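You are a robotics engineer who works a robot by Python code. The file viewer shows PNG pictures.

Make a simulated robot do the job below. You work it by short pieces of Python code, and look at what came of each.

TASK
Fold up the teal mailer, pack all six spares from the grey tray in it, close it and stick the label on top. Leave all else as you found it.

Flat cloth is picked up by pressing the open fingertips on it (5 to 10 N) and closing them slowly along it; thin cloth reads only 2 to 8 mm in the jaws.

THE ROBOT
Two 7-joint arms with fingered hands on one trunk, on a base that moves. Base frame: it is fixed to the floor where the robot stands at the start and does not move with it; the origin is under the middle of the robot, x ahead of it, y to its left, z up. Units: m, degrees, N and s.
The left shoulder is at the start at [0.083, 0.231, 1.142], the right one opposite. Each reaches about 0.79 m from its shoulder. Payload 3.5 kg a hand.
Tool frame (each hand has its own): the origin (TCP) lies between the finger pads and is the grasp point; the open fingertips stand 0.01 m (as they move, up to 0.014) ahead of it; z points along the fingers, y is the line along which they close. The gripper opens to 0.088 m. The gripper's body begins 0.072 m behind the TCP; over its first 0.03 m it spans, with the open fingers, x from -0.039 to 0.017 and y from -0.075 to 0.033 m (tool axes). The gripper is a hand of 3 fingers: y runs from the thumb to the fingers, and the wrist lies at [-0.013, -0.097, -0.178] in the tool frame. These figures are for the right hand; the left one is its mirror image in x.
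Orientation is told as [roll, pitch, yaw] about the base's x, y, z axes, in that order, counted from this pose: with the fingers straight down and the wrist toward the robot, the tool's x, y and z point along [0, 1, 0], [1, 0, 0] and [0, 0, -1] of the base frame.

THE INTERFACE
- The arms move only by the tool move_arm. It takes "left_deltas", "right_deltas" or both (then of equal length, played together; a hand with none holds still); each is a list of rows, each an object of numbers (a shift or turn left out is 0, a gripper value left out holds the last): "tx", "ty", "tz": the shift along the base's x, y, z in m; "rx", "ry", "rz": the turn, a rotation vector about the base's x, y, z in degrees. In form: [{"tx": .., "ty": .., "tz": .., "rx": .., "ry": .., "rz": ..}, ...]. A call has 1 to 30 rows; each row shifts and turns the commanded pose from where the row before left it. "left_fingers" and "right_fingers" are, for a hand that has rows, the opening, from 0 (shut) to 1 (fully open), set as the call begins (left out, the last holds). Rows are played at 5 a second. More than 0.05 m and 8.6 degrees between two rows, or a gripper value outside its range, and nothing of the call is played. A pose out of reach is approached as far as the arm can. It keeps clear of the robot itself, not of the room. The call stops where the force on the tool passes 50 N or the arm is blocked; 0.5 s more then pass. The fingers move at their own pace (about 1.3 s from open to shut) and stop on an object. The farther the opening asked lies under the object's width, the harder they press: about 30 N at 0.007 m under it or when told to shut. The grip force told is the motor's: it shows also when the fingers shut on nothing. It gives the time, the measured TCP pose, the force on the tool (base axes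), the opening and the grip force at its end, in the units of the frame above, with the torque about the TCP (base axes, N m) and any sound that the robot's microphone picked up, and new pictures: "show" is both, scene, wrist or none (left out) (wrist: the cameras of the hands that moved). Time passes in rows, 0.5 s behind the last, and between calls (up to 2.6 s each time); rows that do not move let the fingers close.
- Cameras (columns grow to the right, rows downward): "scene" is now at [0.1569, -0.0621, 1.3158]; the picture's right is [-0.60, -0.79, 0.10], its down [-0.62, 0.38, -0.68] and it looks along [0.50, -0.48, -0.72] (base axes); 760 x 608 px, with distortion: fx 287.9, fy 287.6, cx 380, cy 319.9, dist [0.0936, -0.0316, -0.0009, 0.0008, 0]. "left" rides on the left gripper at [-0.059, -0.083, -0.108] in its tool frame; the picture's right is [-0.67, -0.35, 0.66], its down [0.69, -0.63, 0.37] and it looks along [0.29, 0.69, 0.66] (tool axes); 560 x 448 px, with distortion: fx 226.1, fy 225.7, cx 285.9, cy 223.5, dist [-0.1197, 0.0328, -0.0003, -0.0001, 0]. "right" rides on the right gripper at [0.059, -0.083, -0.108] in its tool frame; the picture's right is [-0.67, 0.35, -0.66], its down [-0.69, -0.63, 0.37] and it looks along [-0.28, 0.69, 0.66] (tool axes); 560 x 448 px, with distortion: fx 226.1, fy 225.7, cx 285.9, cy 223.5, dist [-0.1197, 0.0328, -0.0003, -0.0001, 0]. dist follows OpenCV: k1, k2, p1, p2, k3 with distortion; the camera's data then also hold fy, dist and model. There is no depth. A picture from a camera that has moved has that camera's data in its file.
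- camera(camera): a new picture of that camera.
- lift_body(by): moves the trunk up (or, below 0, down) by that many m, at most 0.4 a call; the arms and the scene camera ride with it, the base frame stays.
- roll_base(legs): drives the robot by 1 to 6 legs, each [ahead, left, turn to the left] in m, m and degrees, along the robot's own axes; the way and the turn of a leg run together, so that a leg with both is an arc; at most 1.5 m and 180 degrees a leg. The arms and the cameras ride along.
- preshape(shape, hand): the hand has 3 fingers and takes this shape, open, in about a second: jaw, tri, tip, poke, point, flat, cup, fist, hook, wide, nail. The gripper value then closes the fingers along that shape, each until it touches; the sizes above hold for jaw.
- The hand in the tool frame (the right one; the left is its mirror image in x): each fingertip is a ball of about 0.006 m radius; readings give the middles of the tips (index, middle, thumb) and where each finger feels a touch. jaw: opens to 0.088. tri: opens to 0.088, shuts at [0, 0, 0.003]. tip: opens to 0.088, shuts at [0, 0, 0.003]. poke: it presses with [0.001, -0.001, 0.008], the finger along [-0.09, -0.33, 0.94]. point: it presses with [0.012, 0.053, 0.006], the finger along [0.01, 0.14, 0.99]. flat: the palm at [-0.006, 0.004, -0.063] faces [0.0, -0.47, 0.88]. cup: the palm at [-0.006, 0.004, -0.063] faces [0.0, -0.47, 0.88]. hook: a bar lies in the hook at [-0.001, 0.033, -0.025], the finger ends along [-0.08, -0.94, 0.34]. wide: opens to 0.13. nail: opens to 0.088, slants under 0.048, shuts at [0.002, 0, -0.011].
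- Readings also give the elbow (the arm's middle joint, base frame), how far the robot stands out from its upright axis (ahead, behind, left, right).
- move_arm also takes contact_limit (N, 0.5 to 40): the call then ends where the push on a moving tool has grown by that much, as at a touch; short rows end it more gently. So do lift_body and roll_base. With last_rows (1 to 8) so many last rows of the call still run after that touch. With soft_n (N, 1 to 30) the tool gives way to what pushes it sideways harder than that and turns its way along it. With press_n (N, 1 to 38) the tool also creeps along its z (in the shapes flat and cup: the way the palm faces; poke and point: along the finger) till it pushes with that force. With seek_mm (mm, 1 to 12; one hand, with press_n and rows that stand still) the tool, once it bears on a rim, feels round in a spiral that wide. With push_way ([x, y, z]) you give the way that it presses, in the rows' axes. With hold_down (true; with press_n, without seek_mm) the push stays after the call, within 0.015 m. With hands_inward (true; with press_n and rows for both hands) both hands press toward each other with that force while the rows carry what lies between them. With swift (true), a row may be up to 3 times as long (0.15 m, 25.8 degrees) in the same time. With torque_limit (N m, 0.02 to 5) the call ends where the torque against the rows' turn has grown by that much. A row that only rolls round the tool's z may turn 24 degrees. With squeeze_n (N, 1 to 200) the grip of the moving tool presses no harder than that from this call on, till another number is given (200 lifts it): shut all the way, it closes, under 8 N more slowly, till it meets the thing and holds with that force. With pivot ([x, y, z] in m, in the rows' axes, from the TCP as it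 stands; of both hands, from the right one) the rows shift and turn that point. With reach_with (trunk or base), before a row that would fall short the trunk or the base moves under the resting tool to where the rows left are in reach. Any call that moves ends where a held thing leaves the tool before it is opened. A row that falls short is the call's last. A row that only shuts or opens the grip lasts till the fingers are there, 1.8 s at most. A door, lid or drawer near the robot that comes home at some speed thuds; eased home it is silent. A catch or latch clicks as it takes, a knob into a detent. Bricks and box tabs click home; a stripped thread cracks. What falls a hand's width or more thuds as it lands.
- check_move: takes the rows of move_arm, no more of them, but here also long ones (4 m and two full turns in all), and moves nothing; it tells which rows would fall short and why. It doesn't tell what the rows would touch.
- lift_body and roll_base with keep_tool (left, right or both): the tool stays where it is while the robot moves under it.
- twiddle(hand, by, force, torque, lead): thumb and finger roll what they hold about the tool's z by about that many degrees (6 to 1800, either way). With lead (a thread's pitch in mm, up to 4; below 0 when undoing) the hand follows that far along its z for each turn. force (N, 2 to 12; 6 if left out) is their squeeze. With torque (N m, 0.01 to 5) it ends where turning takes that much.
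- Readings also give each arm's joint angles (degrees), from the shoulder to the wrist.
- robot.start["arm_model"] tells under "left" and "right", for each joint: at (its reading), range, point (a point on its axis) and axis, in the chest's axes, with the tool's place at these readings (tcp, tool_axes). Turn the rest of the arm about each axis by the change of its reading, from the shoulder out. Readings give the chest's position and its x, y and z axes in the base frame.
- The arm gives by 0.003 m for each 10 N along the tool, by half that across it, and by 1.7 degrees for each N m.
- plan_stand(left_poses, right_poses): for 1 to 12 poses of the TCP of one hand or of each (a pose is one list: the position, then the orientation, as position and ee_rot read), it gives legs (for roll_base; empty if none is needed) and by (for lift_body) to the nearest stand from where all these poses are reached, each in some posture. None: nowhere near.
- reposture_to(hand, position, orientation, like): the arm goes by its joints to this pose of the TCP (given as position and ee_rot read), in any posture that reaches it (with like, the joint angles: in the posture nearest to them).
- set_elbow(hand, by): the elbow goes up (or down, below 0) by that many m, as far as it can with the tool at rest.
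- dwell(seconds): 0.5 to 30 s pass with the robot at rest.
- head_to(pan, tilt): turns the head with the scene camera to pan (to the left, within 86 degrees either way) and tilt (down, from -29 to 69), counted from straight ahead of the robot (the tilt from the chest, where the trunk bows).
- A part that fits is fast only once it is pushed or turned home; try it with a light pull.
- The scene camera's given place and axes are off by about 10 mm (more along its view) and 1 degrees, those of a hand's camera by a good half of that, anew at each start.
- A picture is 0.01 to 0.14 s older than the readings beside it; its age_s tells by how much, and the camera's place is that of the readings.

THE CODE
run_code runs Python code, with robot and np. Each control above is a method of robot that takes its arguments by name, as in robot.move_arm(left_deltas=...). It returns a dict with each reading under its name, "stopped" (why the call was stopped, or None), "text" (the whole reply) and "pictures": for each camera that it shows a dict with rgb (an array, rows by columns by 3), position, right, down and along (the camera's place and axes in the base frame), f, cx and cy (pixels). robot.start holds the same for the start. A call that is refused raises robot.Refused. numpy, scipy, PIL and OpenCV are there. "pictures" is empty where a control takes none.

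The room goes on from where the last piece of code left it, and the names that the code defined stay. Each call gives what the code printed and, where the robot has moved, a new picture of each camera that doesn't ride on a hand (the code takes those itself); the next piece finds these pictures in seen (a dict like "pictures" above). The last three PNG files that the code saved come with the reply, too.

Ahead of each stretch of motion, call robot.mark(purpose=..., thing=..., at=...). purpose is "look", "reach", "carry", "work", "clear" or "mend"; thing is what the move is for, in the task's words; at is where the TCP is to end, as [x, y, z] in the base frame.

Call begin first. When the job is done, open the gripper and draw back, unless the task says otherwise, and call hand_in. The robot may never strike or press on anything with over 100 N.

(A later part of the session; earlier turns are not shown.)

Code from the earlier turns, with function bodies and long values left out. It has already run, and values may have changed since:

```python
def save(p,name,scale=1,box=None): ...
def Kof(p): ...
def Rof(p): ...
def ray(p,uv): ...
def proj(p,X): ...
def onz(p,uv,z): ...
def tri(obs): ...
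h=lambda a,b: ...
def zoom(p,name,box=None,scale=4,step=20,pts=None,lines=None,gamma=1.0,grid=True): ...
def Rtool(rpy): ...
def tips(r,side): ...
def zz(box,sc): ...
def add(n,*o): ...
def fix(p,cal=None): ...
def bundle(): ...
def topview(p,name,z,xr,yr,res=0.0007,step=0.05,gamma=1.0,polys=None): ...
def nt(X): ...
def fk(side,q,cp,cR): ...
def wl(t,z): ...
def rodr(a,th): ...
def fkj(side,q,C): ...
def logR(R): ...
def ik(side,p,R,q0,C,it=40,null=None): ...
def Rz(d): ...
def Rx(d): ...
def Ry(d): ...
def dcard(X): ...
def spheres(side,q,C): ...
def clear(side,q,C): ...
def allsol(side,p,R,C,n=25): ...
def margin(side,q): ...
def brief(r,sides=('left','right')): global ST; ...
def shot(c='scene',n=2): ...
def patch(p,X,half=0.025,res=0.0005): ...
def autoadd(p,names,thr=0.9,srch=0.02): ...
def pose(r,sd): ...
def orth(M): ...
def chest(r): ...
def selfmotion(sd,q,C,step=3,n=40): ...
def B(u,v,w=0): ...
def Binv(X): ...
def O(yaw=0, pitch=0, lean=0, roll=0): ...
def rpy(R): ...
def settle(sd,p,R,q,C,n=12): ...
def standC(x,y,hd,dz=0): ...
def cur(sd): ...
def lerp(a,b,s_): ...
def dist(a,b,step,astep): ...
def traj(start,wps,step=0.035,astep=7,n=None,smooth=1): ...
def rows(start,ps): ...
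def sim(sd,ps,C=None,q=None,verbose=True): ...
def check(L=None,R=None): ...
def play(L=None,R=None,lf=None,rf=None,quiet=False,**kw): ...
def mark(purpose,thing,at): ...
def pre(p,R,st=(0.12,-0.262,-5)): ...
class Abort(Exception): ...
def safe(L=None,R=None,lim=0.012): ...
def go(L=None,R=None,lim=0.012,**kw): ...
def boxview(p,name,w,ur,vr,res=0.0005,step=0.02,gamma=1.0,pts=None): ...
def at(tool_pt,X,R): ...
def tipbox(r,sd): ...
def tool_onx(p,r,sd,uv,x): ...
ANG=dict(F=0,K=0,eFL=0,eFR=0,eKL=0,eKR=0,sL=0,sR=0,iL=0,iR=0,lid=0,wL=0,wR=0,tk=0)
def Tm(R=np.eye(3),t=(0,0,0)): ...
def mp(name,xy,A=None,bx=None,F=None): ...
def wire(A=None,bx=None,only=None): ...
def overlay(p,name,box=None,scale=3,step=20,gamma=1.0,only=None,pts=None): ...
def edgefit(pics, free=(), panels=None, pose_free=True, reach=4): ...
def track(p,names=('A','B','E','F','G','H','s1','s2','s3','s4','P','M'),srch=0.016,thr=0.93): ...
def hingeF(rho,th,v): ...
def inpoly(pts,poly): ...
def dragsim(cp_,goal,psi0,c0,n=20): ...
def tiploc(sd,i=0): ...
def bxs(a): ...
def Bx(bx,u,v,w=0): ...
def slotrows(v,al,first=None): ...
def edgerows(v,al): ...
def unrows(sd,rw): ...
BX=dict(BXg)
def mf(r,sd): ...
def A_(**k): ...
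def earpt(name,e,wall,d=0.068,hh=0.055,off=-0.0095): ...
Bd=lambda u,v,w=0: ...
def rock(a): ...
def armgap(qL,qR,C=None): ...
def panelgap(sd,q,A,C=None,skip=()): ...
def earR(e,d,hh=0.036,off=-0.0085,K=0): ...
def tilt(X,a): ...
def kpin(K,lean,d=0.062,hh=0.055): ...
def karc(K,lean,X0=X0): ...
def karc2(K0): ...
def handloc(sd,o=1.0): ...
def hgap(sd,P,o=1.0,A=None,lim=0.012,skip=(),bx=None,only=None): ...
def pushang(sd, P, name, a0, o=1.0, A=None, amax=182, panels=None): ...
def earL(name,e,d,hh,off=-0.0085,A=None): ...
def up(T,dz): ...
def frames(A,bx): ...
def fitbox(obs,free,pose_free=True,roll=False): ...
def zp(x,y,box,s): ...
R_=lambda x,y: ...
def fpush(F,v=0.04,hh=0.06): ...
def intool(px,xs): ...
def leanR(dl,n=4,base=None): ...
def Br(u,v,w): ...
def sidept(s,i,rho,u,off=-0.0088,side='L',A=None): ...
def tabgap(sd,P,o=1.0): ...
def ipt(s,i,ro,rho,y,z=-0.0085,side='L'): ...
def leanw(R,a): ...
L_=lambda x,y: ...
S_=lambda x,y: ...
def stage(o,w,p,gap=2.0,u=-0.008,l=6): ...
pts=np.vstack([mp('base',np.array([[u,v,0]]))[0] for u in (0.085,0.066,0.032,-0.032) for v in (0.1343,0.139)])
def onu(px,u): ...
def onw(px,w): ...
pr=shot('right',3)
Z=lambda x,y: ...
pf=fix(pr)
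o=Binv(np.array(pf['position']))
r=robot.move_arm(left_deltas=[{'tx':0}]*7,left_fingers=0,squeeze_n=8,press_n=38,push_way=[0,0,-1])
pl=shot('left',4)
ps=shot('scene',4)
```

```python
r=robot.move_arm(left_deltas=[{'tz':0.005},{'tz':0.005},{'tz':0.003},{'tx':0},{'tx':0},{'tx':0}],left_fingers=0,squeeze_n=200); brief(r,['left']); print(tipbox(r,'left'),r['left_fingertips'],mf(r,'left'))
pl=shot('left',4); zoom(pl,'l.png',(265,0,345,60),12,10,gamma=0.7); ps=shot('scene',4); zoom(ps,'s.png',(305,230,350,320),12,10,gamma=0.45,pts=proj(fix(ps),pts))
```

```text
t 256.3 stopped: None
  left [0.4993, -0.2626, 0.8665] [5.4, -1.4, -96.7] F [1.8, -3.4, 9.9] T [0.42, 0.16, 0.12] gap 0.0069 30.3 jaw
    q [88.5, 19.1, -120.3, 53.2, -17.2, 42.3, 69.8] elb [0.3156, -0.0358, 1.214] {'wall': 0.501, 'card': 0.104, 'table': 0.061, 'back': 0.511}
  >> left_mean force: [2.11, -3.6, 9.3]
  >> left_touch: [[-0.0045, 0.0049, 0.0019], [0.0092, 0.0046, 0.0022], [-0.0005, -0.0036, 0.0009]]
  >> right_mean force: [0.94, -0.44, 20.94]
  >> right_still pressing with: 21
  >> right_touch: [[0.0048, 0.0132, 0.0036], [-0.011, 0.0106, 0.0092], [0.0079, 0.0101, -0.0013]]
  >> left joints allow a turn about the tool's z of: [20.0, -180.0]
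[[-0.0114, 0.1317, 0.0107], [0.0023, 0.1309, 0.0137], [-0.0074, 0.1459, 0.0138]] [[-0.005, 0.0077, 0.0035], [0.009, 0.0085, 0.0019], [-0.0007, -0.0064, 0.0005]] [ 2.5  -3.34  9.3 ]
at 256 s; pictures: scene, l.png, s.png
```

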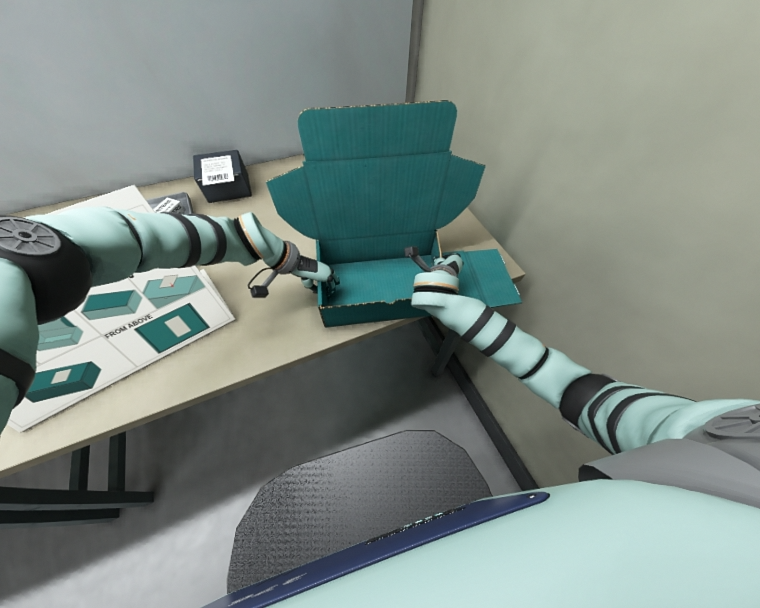

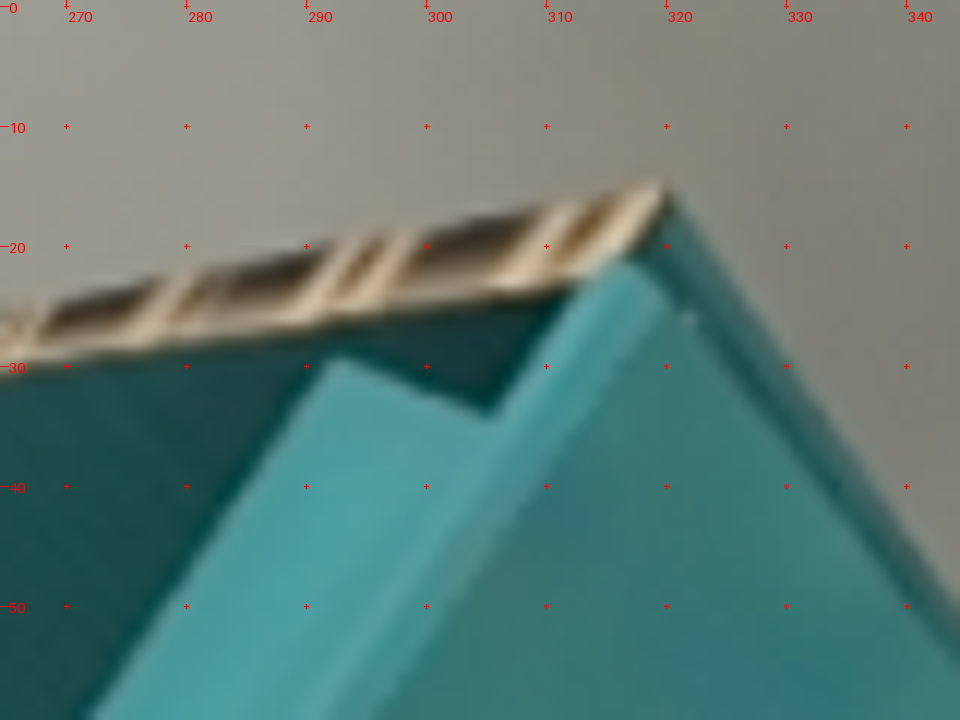

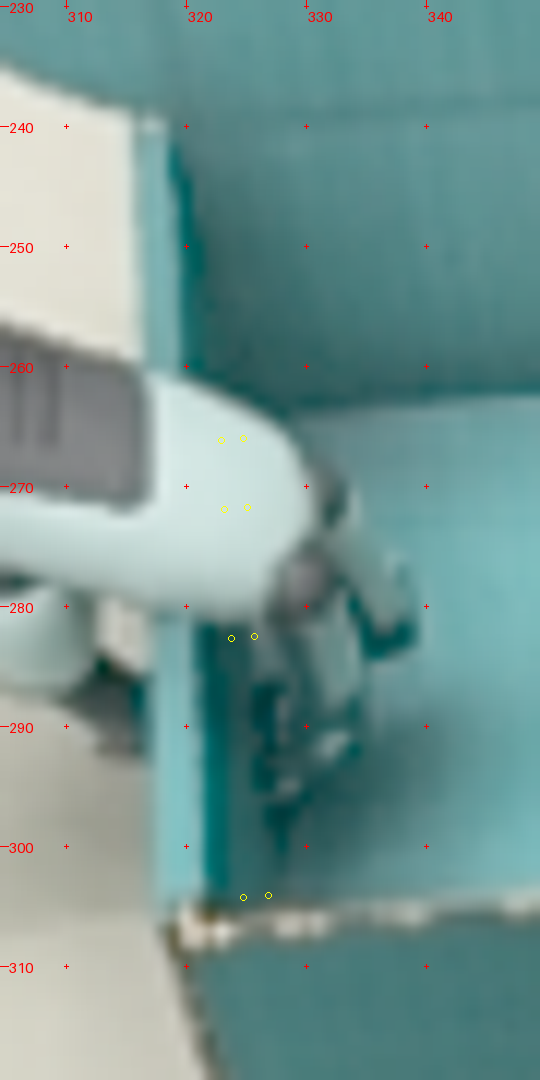

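```python
r=robot.move_arm(left_deltas=[{'tz':-0.004},{'tz':-0.004}]+[{'tx':0}]*4,press_n=36,push_way=[0,0,-1]); brief(r,['left']); print(tipbox(r,'left'),r['left_fingertips'],mf(r,'left'))
pl=shot('left',4); zoom(pl,'l.png',(265,0,345,60),12,10,gamma=0.7)
```

```text
t 257.7 stopped: None
  left [0.4983, -0.264, 0.8682] [5.4, -1.2, -96.4] F [0.6, -3.5, 36.6] T [0.63, 0.32, 0.19] gap 0.007 30.5 jaw
    q [88.1, 18.5, -120.4, 51.9, -17.4, 42.9, 69.9] elb [0.3137, -0.0387, 1.213] {'wall': 0.504, 'card': 0.102, 'table': 0.06, 'back': 0.511}
  >> left_mean force: [0.34, -3.83, 37.18]
  >> left_touch: [[-0.0048, 0.0045, 0.0015], [0.0093, 0.0048, 0.0006], [-0.0002, -0.004, 0.0015]]
  >> right_mean force: [7.45, -1.44, 21.04]
  >> right_still pressing with: 21
  >> right_touch: [[0.005, 0.0124, 0.0023], [-0.0109, 0.0104, 0.0095], [0.0082, 0.0098, -0.0009]]
  >> left joints allow a turn about the tool's z of: [20.0, -180.0]
[[-0.012, 0.1304, 0.0133], [0.0021, 0.1296, 0.0162], [-0.0073, 0.1462, 0.0152]] [[-0.0047, 0.0075, 0.0026], [0.0096, 0.0084, 0.0011], [0.0002, -0.0082, 0.0009]] [ 0.77 -3.77 37.18]
at 258 s; pictures: scene, l.png
```

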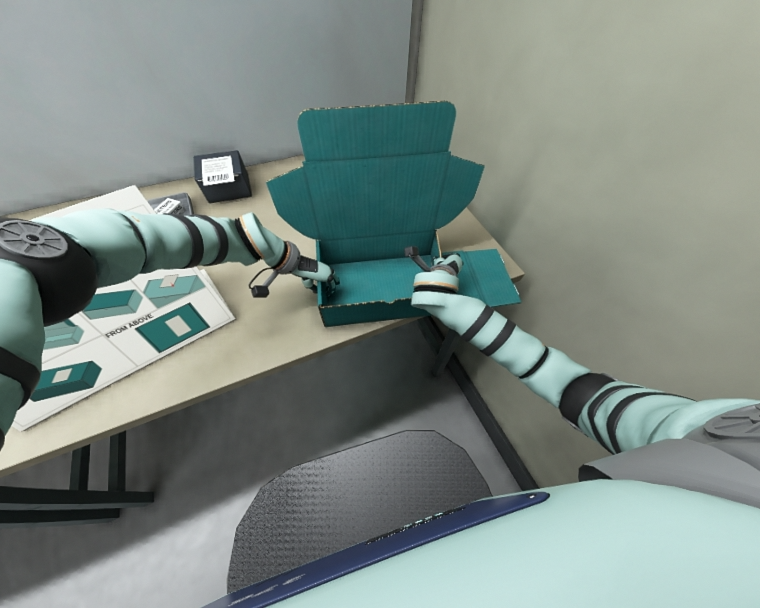

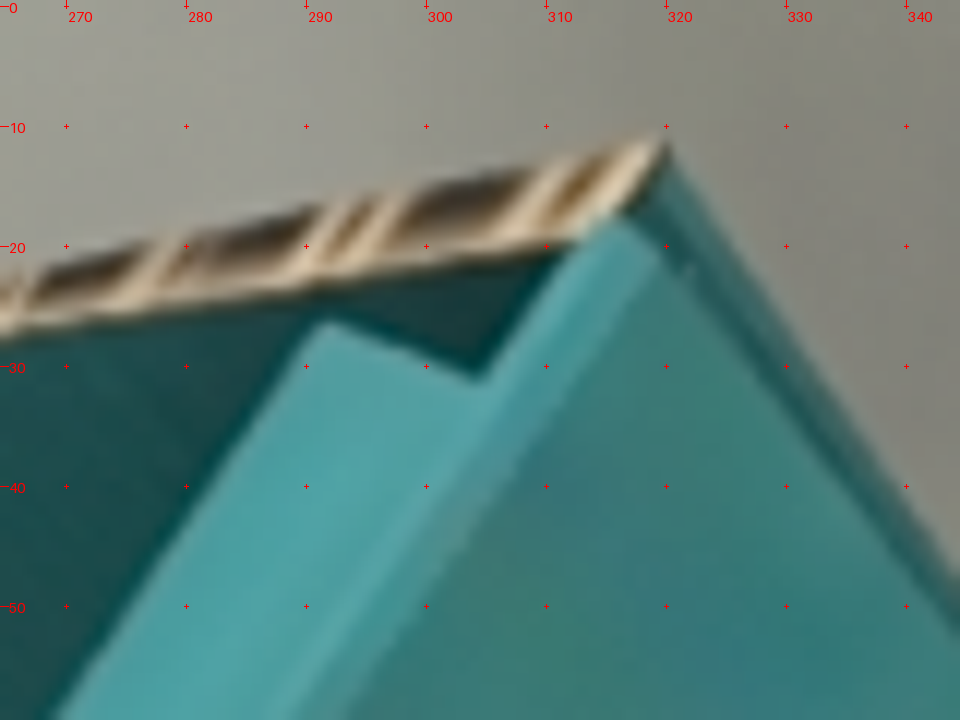

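```python
d=Bd(0,-0.006,0)
mark('work','left inner wall of the mailer (try whether it holds)',cur('left')[0]+d+[0,0,0.008])
r=robot.move_arm(left_deltas=[{'tz':0.008},{'tz':0.008},{'tx':float(d[0]),'ty':float(d[1]),'tz':0.006},{'tx':0},{'tx':0}],left_fingers=0.33); brief(r,['left']); print(tipbox(r,'left'),r['left_fingertips'],mf(r,'left'))
pl=shot('left',4); zoom(pl,'l.png',(140,0,460,380),2.5,20,gamma=0.7); ps=shot('scene',4); zoom(ps,'s.png',(305,230,350,320),12,10,gamma=0.45,pts=proj(fix(ps),pts))
```

```text
t 259.2 stopped: None
  left [0.4973, -0.2679, 0.8752] [5.5, -1.9, -96.8] F [0.5, -1.8, 0.5] T [-0.02, 0.03, 0.01] gap 0.035 0.0 jaw
    q [89.3, 19.7, -119.8, 55.1, -17.1, 41.4, 70.6] elb [0.3144, -0.0332, 1.2181] {'wall': 0.499, 'card': 0.108, 'table': 0.065, 'back': 0.513}
  >> left_mean force: [0.2, -0.66, 1.04]
  >> left_touch: [-, [0.0086, 0.0189, 0.0045], -]
  >> right_mean force: [0.04, -1.22, 20.07]
  >> right_still pressing with: 21
  >> right_touch: [[0.0043, 0.0136, 0.0029], [-0.0113, 0.0089, 0.0083], [0.0073, 0.01, -0.0011]]
  >> left joints allow a turn about the tool's z of: [30.0, -180.0]
[[-0.0133, 0.1096, 0.021], [0.0018, 0.1093, 0.0222], [-0.0078, 0.1559, 0.0211]] [[-0.0053, 0.0244, 0.0025], [0.0099, 0.0246, 0.0028], [0.0001, -0.0219, 0.0014]] [ 0.27 -0.63  1.04]
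at 259 s; pictures: scene, l.png, s.png
```

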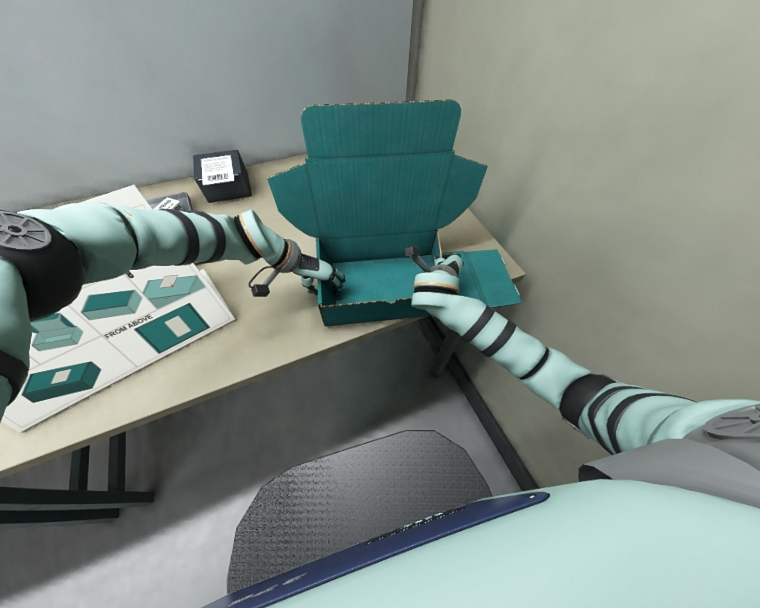

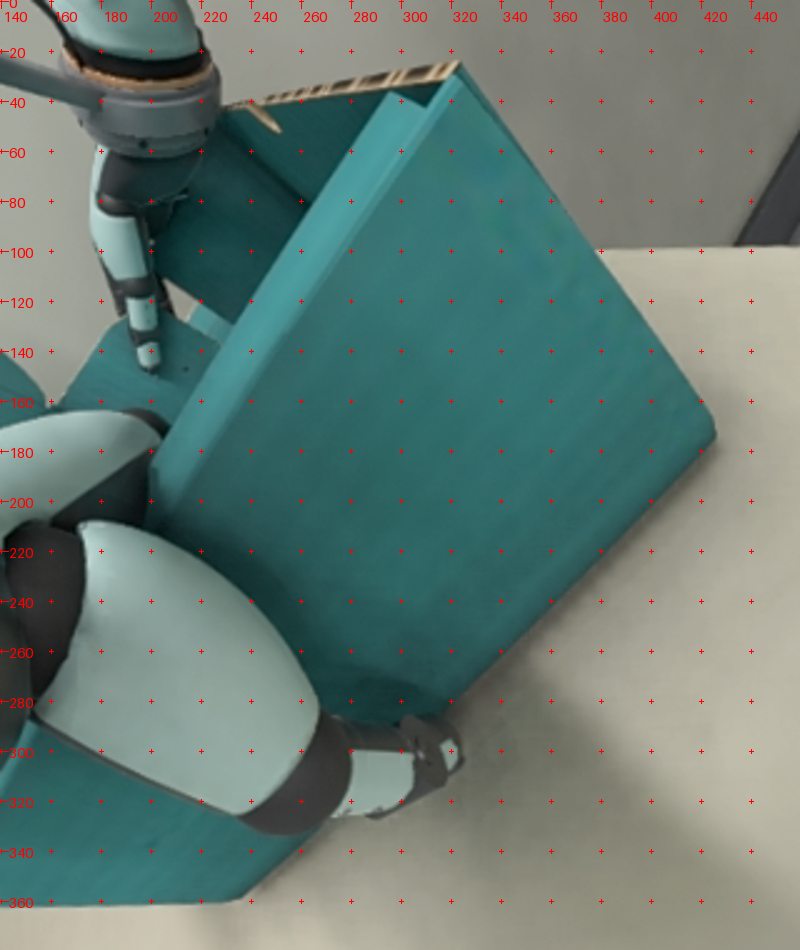

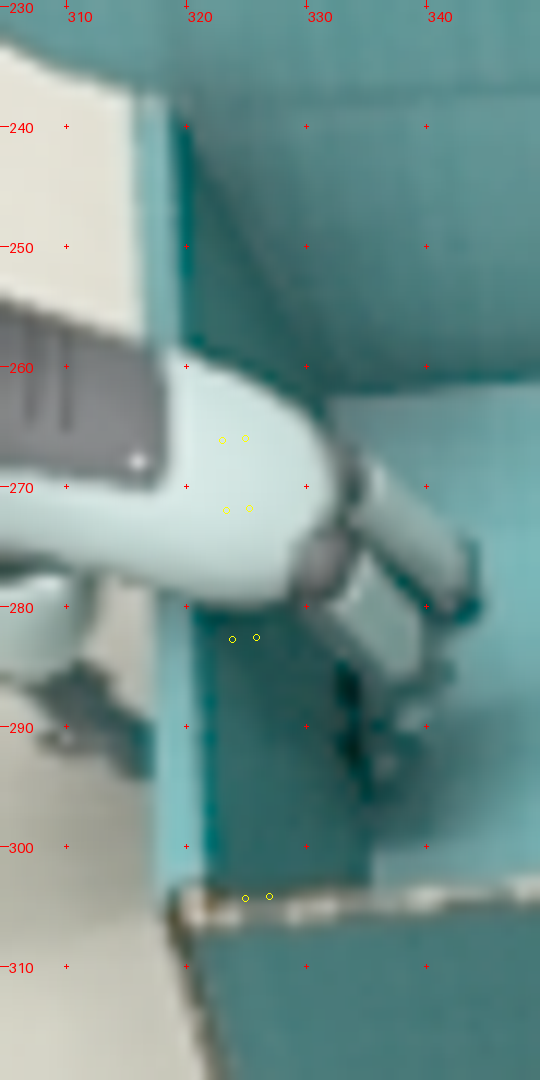

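```python
d=Bd(0,0.0055,0)
mark('mend','left inner wall of the mailer (press its top down, then out)',cur('left')[0]+d+[0,0,-0.008])
r=robot.move_arm(left_deltas=[{'tx':float(d[0]),'ty':float(d[1])},{'tz':-0.005},{'tz':-0.005}]+[{'tx':0}]*4,left_fingers=0.42,press_n=24,push_way=[0,0,-1]); brief(r,['left']); print(tipbox(r,'left'),r['left_fingertips'],mf(r,'left'),Binv(r['left_position']))
pl=shot('left',4); zoom(pl,'l.png',(265,0,345,60),12,10,gamma=0.7); ps=shot('scene',4); zoom(ps,'s.png',(305,230,350,320),12,10,gamma=0.45,pts=proj(fix(ps),pts))
```

```text
t 260.9 stopped: None
  left [0.4989, -0.2666, 0.8667] [5.3, -1.5, -96.7] F [-1.1, -6.6, 23.9] T [0.42, 0.21, 0.07] gap 0.0383 0.1 jaw
    q [87.9, 18.5, -120.0, 52.1, -17.6, 42.9, 69.9] elb [0.3113, -0.034, 1.2119] {'wall': 0.501, 'card': 0.103, 'table': 0.058, 'back': 0.512}
  >> left_mean force: [-0.81, -6.41, 24.9]
  >> left_touch: [[-0.0047, 0.0198, 0.0042], -, -]
  >> right_mean force: [4.27, -0.87, 20.62]
  >> right_still pressing with: 21
  >> right_touch: [[0.0049, 0.0138, 0.0032], [-0.0109, 0.009, 0.0087], [0.0086, 0.0094, -0.0011]]
  >> left joints allow a turn about the tool's z of: [20.0, -180.0]
[[-0.0119, 0.111, 0.0124], [0.0034, 0.1112, 0.0132], [-0.006, 0.1598, 0.0121]] [[-0.0053, 0.0244, 0.0025], [0.01, 0.0242, 0.0031], [0.0004, -0.0244, 0.002]] [-0.08 -6.46 24.9 ] [-0.0067  0.1355  0.0147]
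at 261 s; pictures: scene, l.png, s.png
```

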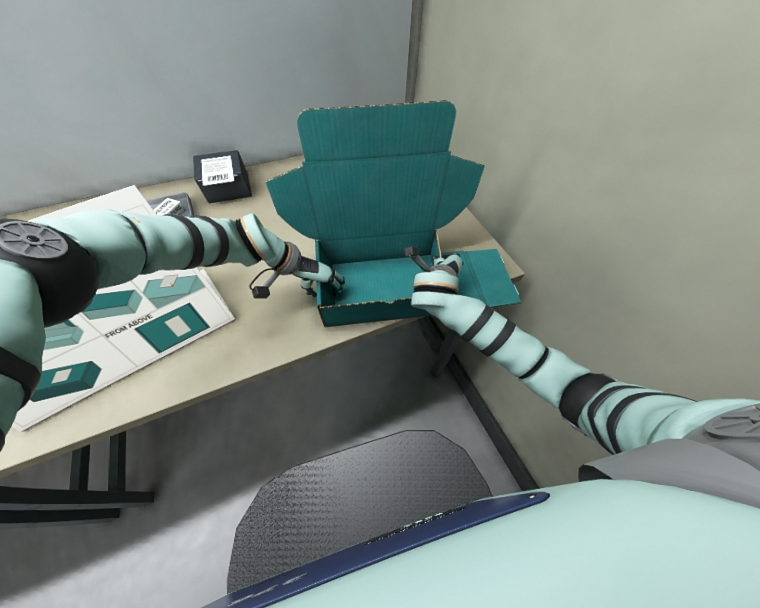

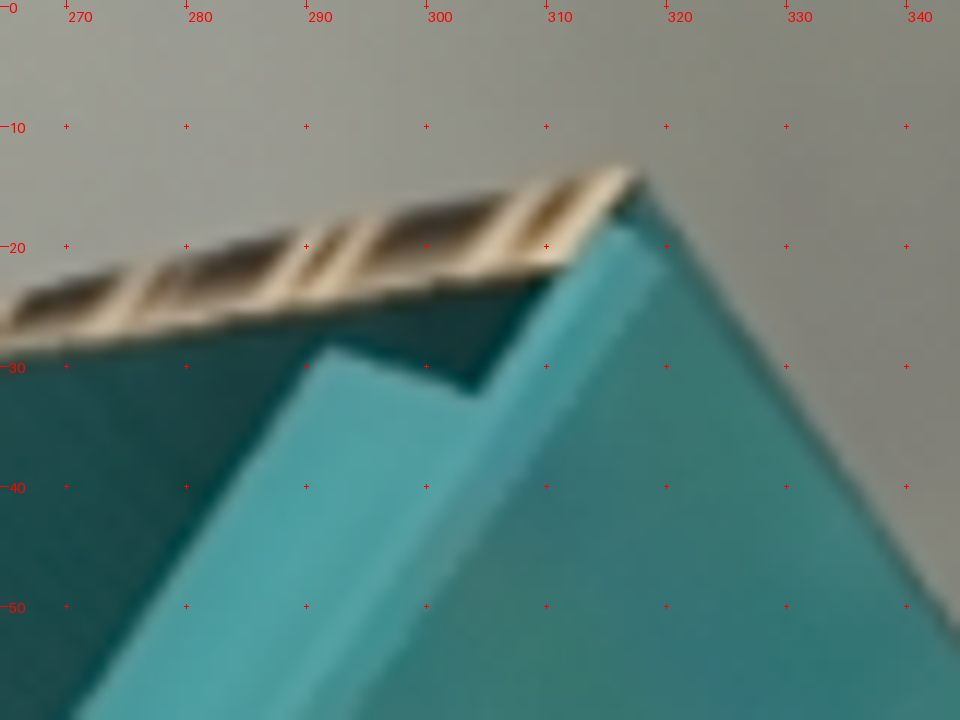

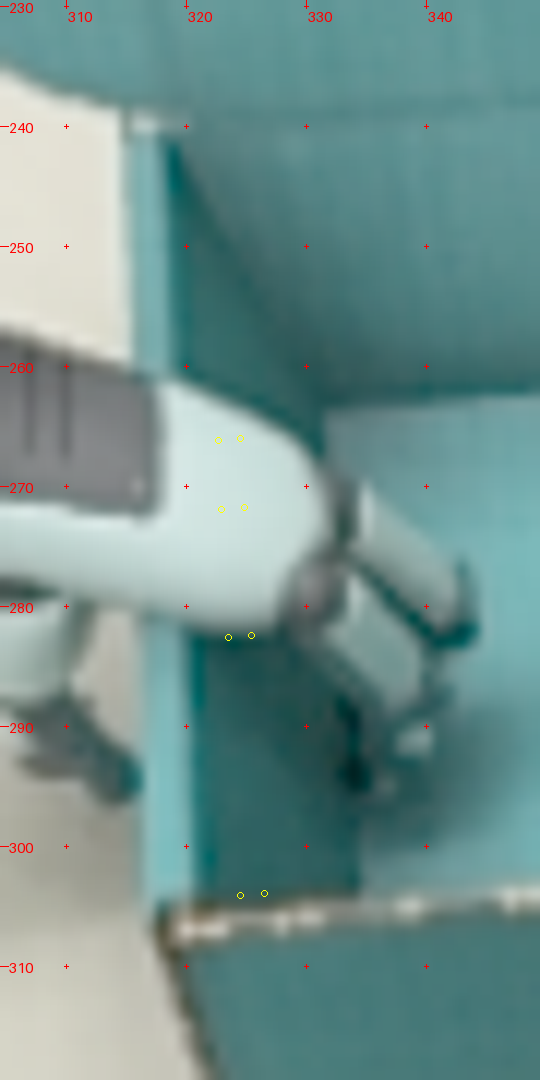

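```python
r=robot.move_arm(left_deltas=[{'tx':0}]*6,left_fingers=0,squeeze_n=200,press_n=24,push_way=[0,0,-1]); brief(r,['left']); print(tipbox(r,'left'),r['left_fingertips'],mf(r,'left'),Binv(r['left_position']))
pl=shot('left',4); zoom(pl,'l.png',(265,0,345,60),12,10,gamma=0.7); ps=shot('scene',4); zoom(ps,'s.png',(305,230,350,320),12,10,gamma=0.45,pts=proj(fix(ps),pts))
```

```text
t 263.9 stopped: None
  left [0.4978, -0.2646, 0.8667] [5.0, -0.7, -96.4] F [-0.5, -5.9, 22.0] T [0.86, 0.14, 0.17] gap 0.0164 30.5 jaw
    q [88.5, 18.4, -120.7, 52.6, -17.7, 42.2, 71.0] elb [0.3145, -0.0362, 1.2124] {'wall': 0.501, 'card': 0.105, 'table': 0.059, 'back': 0.512}
  >> left_mean force: [-1.47, -4.66, 24.06]
  >> left_touch: [[-0.0049, 0.0118, 0.002], [0.0093, 0.0122, 0.0019], [0.0003, -0.0066, 0.001]]
  >> right_mean force: [3.75, -0.79, 19.54]
  >> right_still pressing with: 21
  >> right_touch: [[0.0053, 0.0129, 0.0022], [-0.0108, 0.0107, 0.0093], [0.0087, 0.0097, -0.0006]]
  >> left joints allow a turn about the tool's z of: [20.0, -180.0]
[[-0.0127, 0.1226, 0.0119], [0.0014, 0.1226, 0.0143], [-0.0079, 0.1466, 0.0122]] [[-0.0049, 0.0147, 0.0026], [0.0093, 0.0148, 0.0014], [-0.0001, -0.0093, 0.0024]] [-0.94 -4.8  24.06] [-0.008   0.1374  0.0147]
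at 264 s; pictures: scene, l.png, s.png
```

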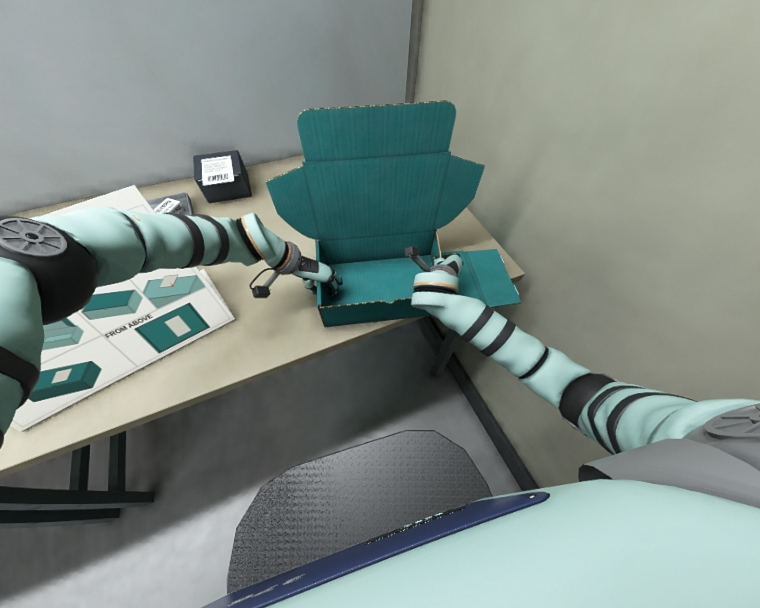

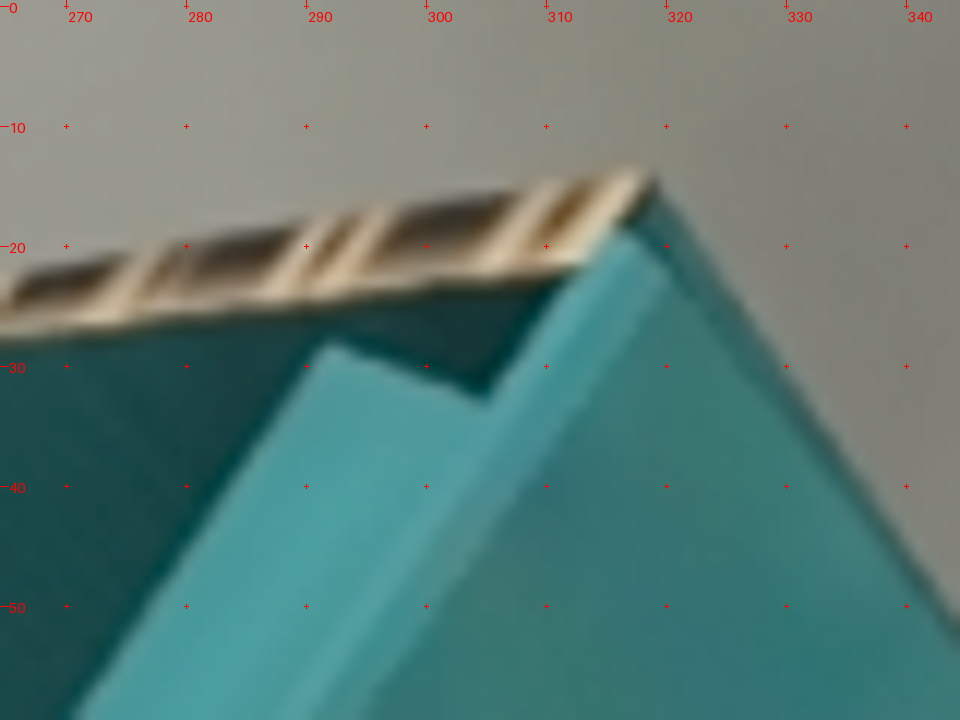

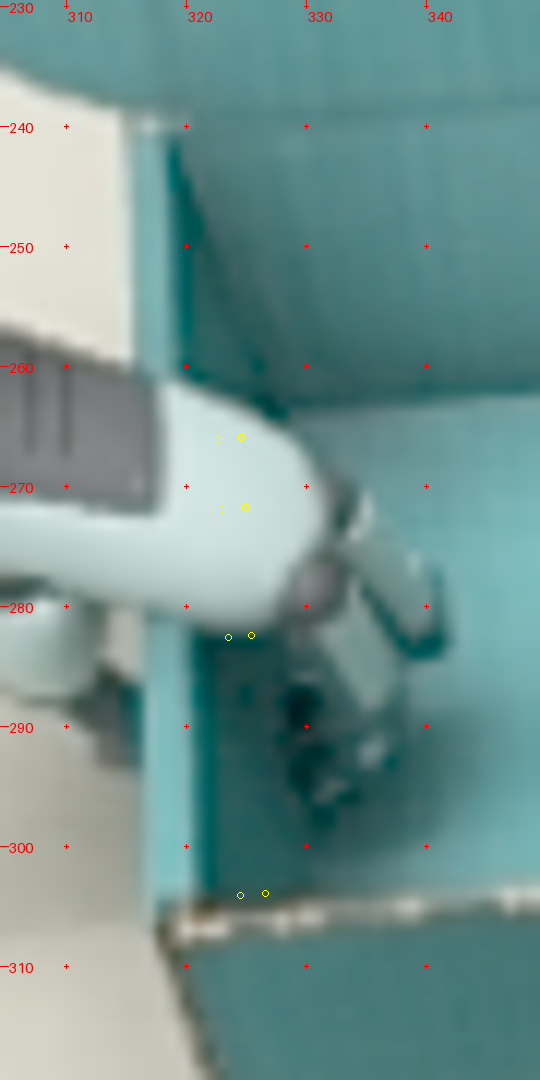

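```python
for pn in (15,10):
    r=robot.move_arm(left_deltas=[{'tx':0}]*6,press_n=pn,push_way=[0,0,-1]); brief(r,['left']); print(r['left_fingertips'],mf(r,'left'),Binv(r['left_position']))
    if 'click' in r['text'].lower(): break
pl=shot('left',4); zoom(pl,'l.png',(265,0,345,60),12,10,gamma=0.7); ps=shot('scene',4); zoom(ps,'s.png',(305,230,350,320),12,10,gamma=0.45,pts=proj(fix(ps),pts))
```

```text
t 265.4 stopped: None
  left [0.4978, -0.2642, 0.8671] [5.0, -0.7, -96.5] F [0.3, -5.3, 13.2] T [0.84, 0.11, 0.17] gap 0.0161 30.8 jaw
    q [88.7, 18.7, -120.7, 53.1, -17.7, 42.0, 71.1] elb [0.3139, -0.0377, 1.2145] {'wall': 0.501, 'card': 0.104, 'table': 0.059, 'back': 0.511}
  >> left_mean force: [0.29, -5.46, 16.79]
  >> left_touch: [[-0.0058, 0.0114, 0.0022], [0.0088, 0.0118, 0.0021], [0.0002, -0.0049, 0.0018]]
  >> right_mean force: [1.89, -0.36, 20.36]
  >> right_still pressing with: 21
  >> right_touch: [[0.0046, 0.0132, 0.0028], [-0.0107, 0.0103, 0.0095], [0.0068, 0.0102, -0.0016]]
  >> left joints allow a turn about the tool's z of: [20.0, -180.0]
[[-0.0049, 0.0147, 0.0026], [0.0093, 0.0157, 0.002], [-0.0009, -0.0076, 0.0018]] [ 0.9  -5.39 16.79] [-0.0081  0.1377  0.0151]
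t 266.8 stopped: None
  left [0.4978, -0.2641, 0.8672] [5.1, -0.6, -96.5] F [-0.4, -5.1, 12.1] T [0.85, 0.12, 0.16] gap 0.0153 30.1 jaw
    q [88.8, 18.7, -120.8, 53.2, -17.8, 41.9, 71.2] elb [0.3146, -0.0359, 1.2157] {'wall': 0.502, 'card': 0.104, 'table': 0.059, 'back': 0.511}
  >> left_mean force: [0.35, -5.36, 11.06]
  >> left_touch: [[-0.0053, 0.0114, 0.0017], [0.0097, 0.0114, 0.0029], [-0.0001, -0.0049, 0.0016]]
  >> right_mean force: [1.02, -0.1, 21.06]
  >> right_still pressing with: 21
  >> right_touch: [[0.0054, 0.0138, 0.0035], [-0.0107, 0.0099, 0.0089], [0.0077, 0.0101, -0.0017]]
  >> left joints allow a turn about the tool's z of: [20.0, -180.0]
[[-0.0049, 0.014, 0.0022], [0.0098, 0.0156, 0.0009], [-0.0009, -0.0076, 0.0018]] [ 0.95 -5.29 11.06] [-0.0081  0.1378  0.0152]
at 267 s; pictures: scene, l.png, s.png
```

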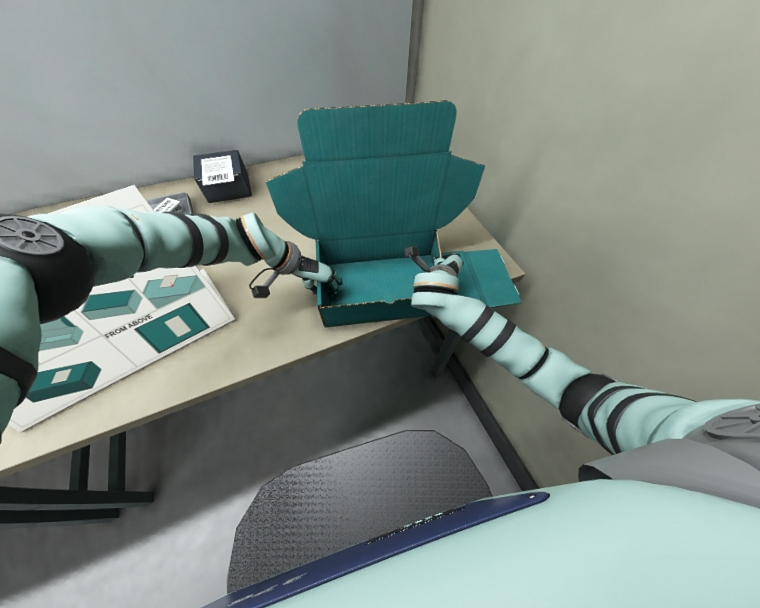

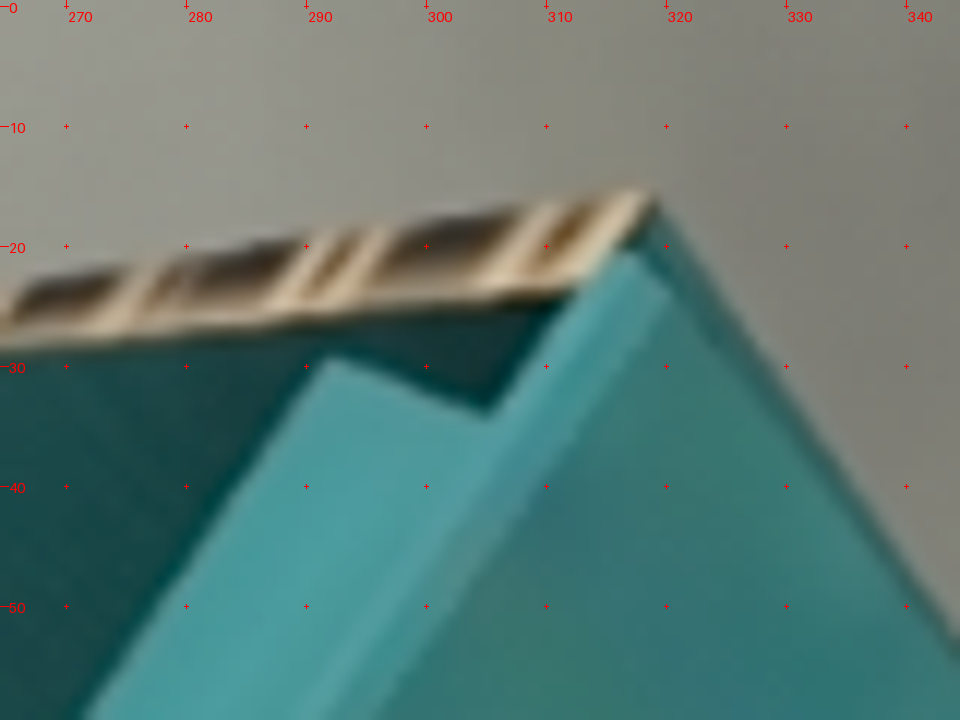

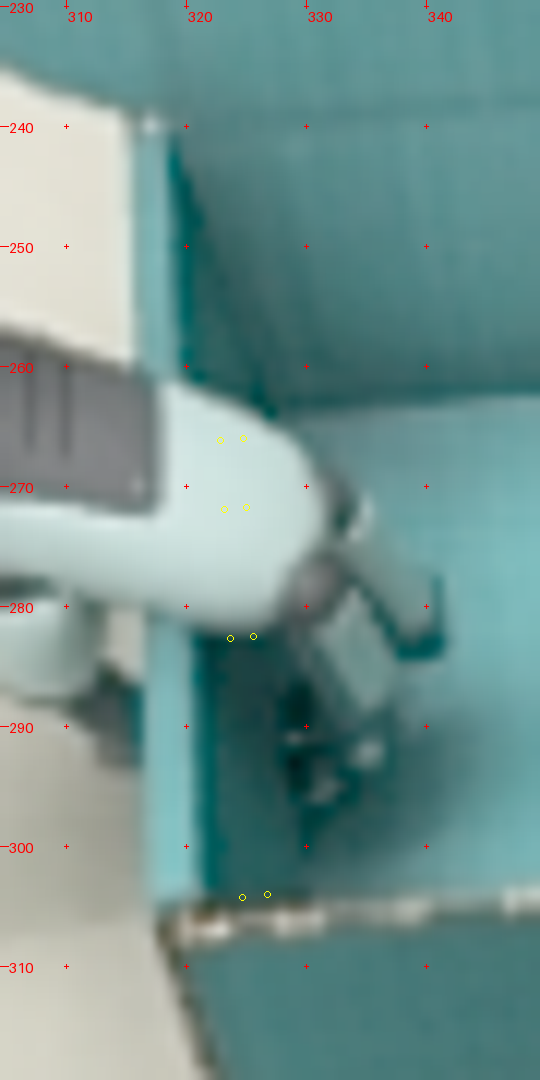

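```python
d=Bd(0,-0.001,0)
r=robot.move_arm(left_deltas=[{'tz':0.005},{'tx':float(d[0]),'ty':float(d[1]),'tz':0.005}],left_fingers=0.25); brief(r,['left']); print(r['left_fingertips'],Binv(r['left_position']))
r=robot.move_arm(left_deltas=[{'tx':0}]*3,left_fingers=0,squeeze_n=200); brief(r,['left']); print(r['left_fingertips'],mf(r,'left'),Binv(r['left_position']))
pl=shot('left',4); zoom(pl,'l.png',(265,5,345,65),12,10,gamma=0.7); ps=shot('scene',6); zoom(ps,'s.png',(305,230,350,320),12,10,gamma=0.45,pts=proj(fix(ps),pts))
```

```text
t 267.6 stopped: None
  left [0.4965, -0.2625, 0.8719] [5.6, -1.6, -96.7] F [0.5, -0.7, 1.3] T [0.07, 0.03, 0.01] gap 0.0233 0.0 jaw
    q [89.3, 20.3, -119.9, 55.8, -17.3, 40.6, 70.9] elb [0.3142, -0.0313, 1.2184] {'wall': 0.504, 'card': 0.104, 'table': 0.066, 'back': 0.513}
  >> right_still pressing with: 21
  >> right_touch: [[0.0043, 0.0128, 0.0026], [-0.0109, 0.0095, 0.0091], [0.0076, 0.0102, -0.0006]]
  >> left joints allow a turn about the tool's z of: [20.0, -180.0]
[[-0.005, 0.0168, 0.0023], [0.0097, 0.0171, 0.0021], [-0.0004, -0.0112, 0.0004]] [-0.0096  0.1393  0.0199]
t 269.1 stopped: None
  left [0.498, -0.2632, 0.8738] [5.6, -1.5, -96.6] F [-1.6, 1.3, 0.9] T [0.26, 0.04, 0.02] gap 0.0088 29.8 jaw
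    q [89.3, 20.2, -120.1, 55.6, -17.4, 40.8, 71.0] elb [0.3133, -0.0287, 1.2203] {'wall': 0.505, 'card': 0.104, 'table': 0.065, 'back': 0.513}
  >> left_mean force: [-0.3, -0.3, 0.53]
  >> left_touch: [[-0.0025, 0.0063, 0.0017], [0.0093, 0.0057, 0.0003], [-0.0009, -0.0027, 0.0023]]
  >> right_mean force: [-0.22, -1.08, 20.55]
  >> right_still pressing with: 21
  >> right_touch: [[0.0059, 0.0135, 0.0033], [-0.0107, 0.01, 0.0094], [0.0081, 0.0093, -0.0004]]
  >> left joints allow a turn about the tool's z of: [20.0, -180.0]
[[-0.0031, 0.0093, 0.0022], [0.008, 0.0099, 0.001], [-0.0003, -0.0072, 0.0023]] [-0.26 -0.33  0.53] [-0.008   0.1388  0.0218]
at 269 s; pictures: scene, l.png, s.png
```

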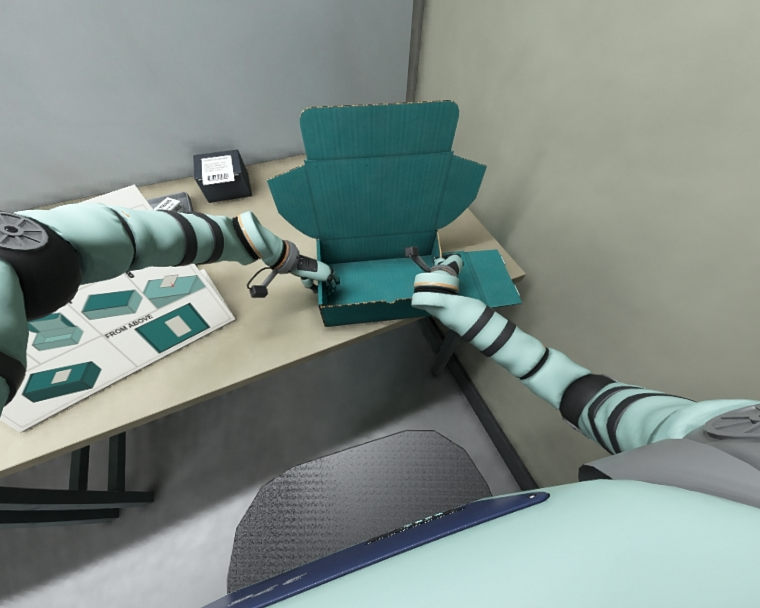

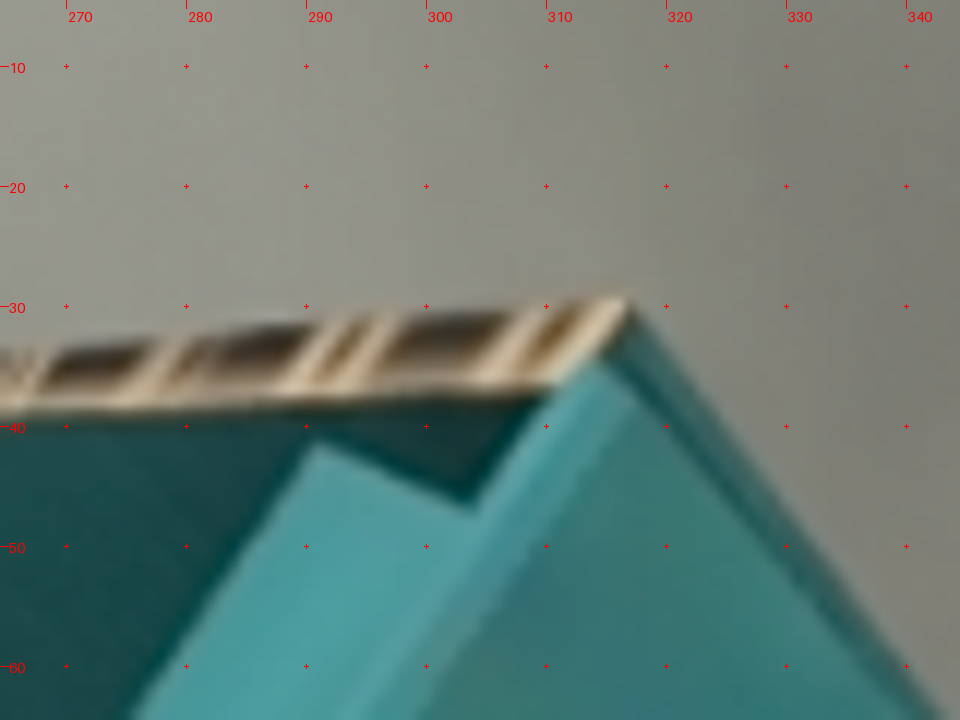

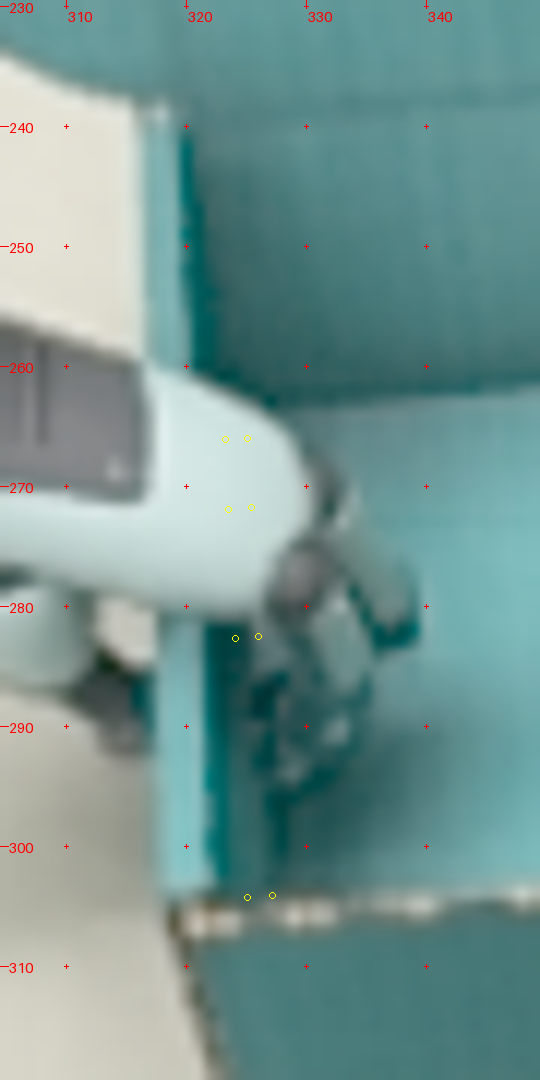

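```python
import inspect
from PIL import Image
ps=shot('scene',3); pl=shot('left',3); pr=shot('right',3)
for nm,p in (('s',ps),('l',pl),('r',pr)):
    im=Image.fromarray(np.clip(p['rgb'],0,255).astype(np.uint8))
    im=im.resize((im.width*2,im.height*2),Image.LANCZOS)
    im.save(f'/tmp/now_{nm}.png')
print(ANG,BX)
```

```text
{'F': 89.4, 'K': 90.2, 'eFL': 91, 'eFR': 82.5, 'eKL': 94.8, 'eKR': 95.8, 'sL': 90.5, 'sR': 0.0, 'iL': 172, 'iR': 0.0, 'lid': 0.0, 'wL': 0.0, 'wR': 0.0, 'tk': 0.0} {'c': array([ 0.4903, -0.402 ,  0.852 ]), 'psi': np.float64(-6.4578988692759545), 'roll': 0.3}
at 269 s; pictures: now_s.png, now_l.png, now_r.png
```

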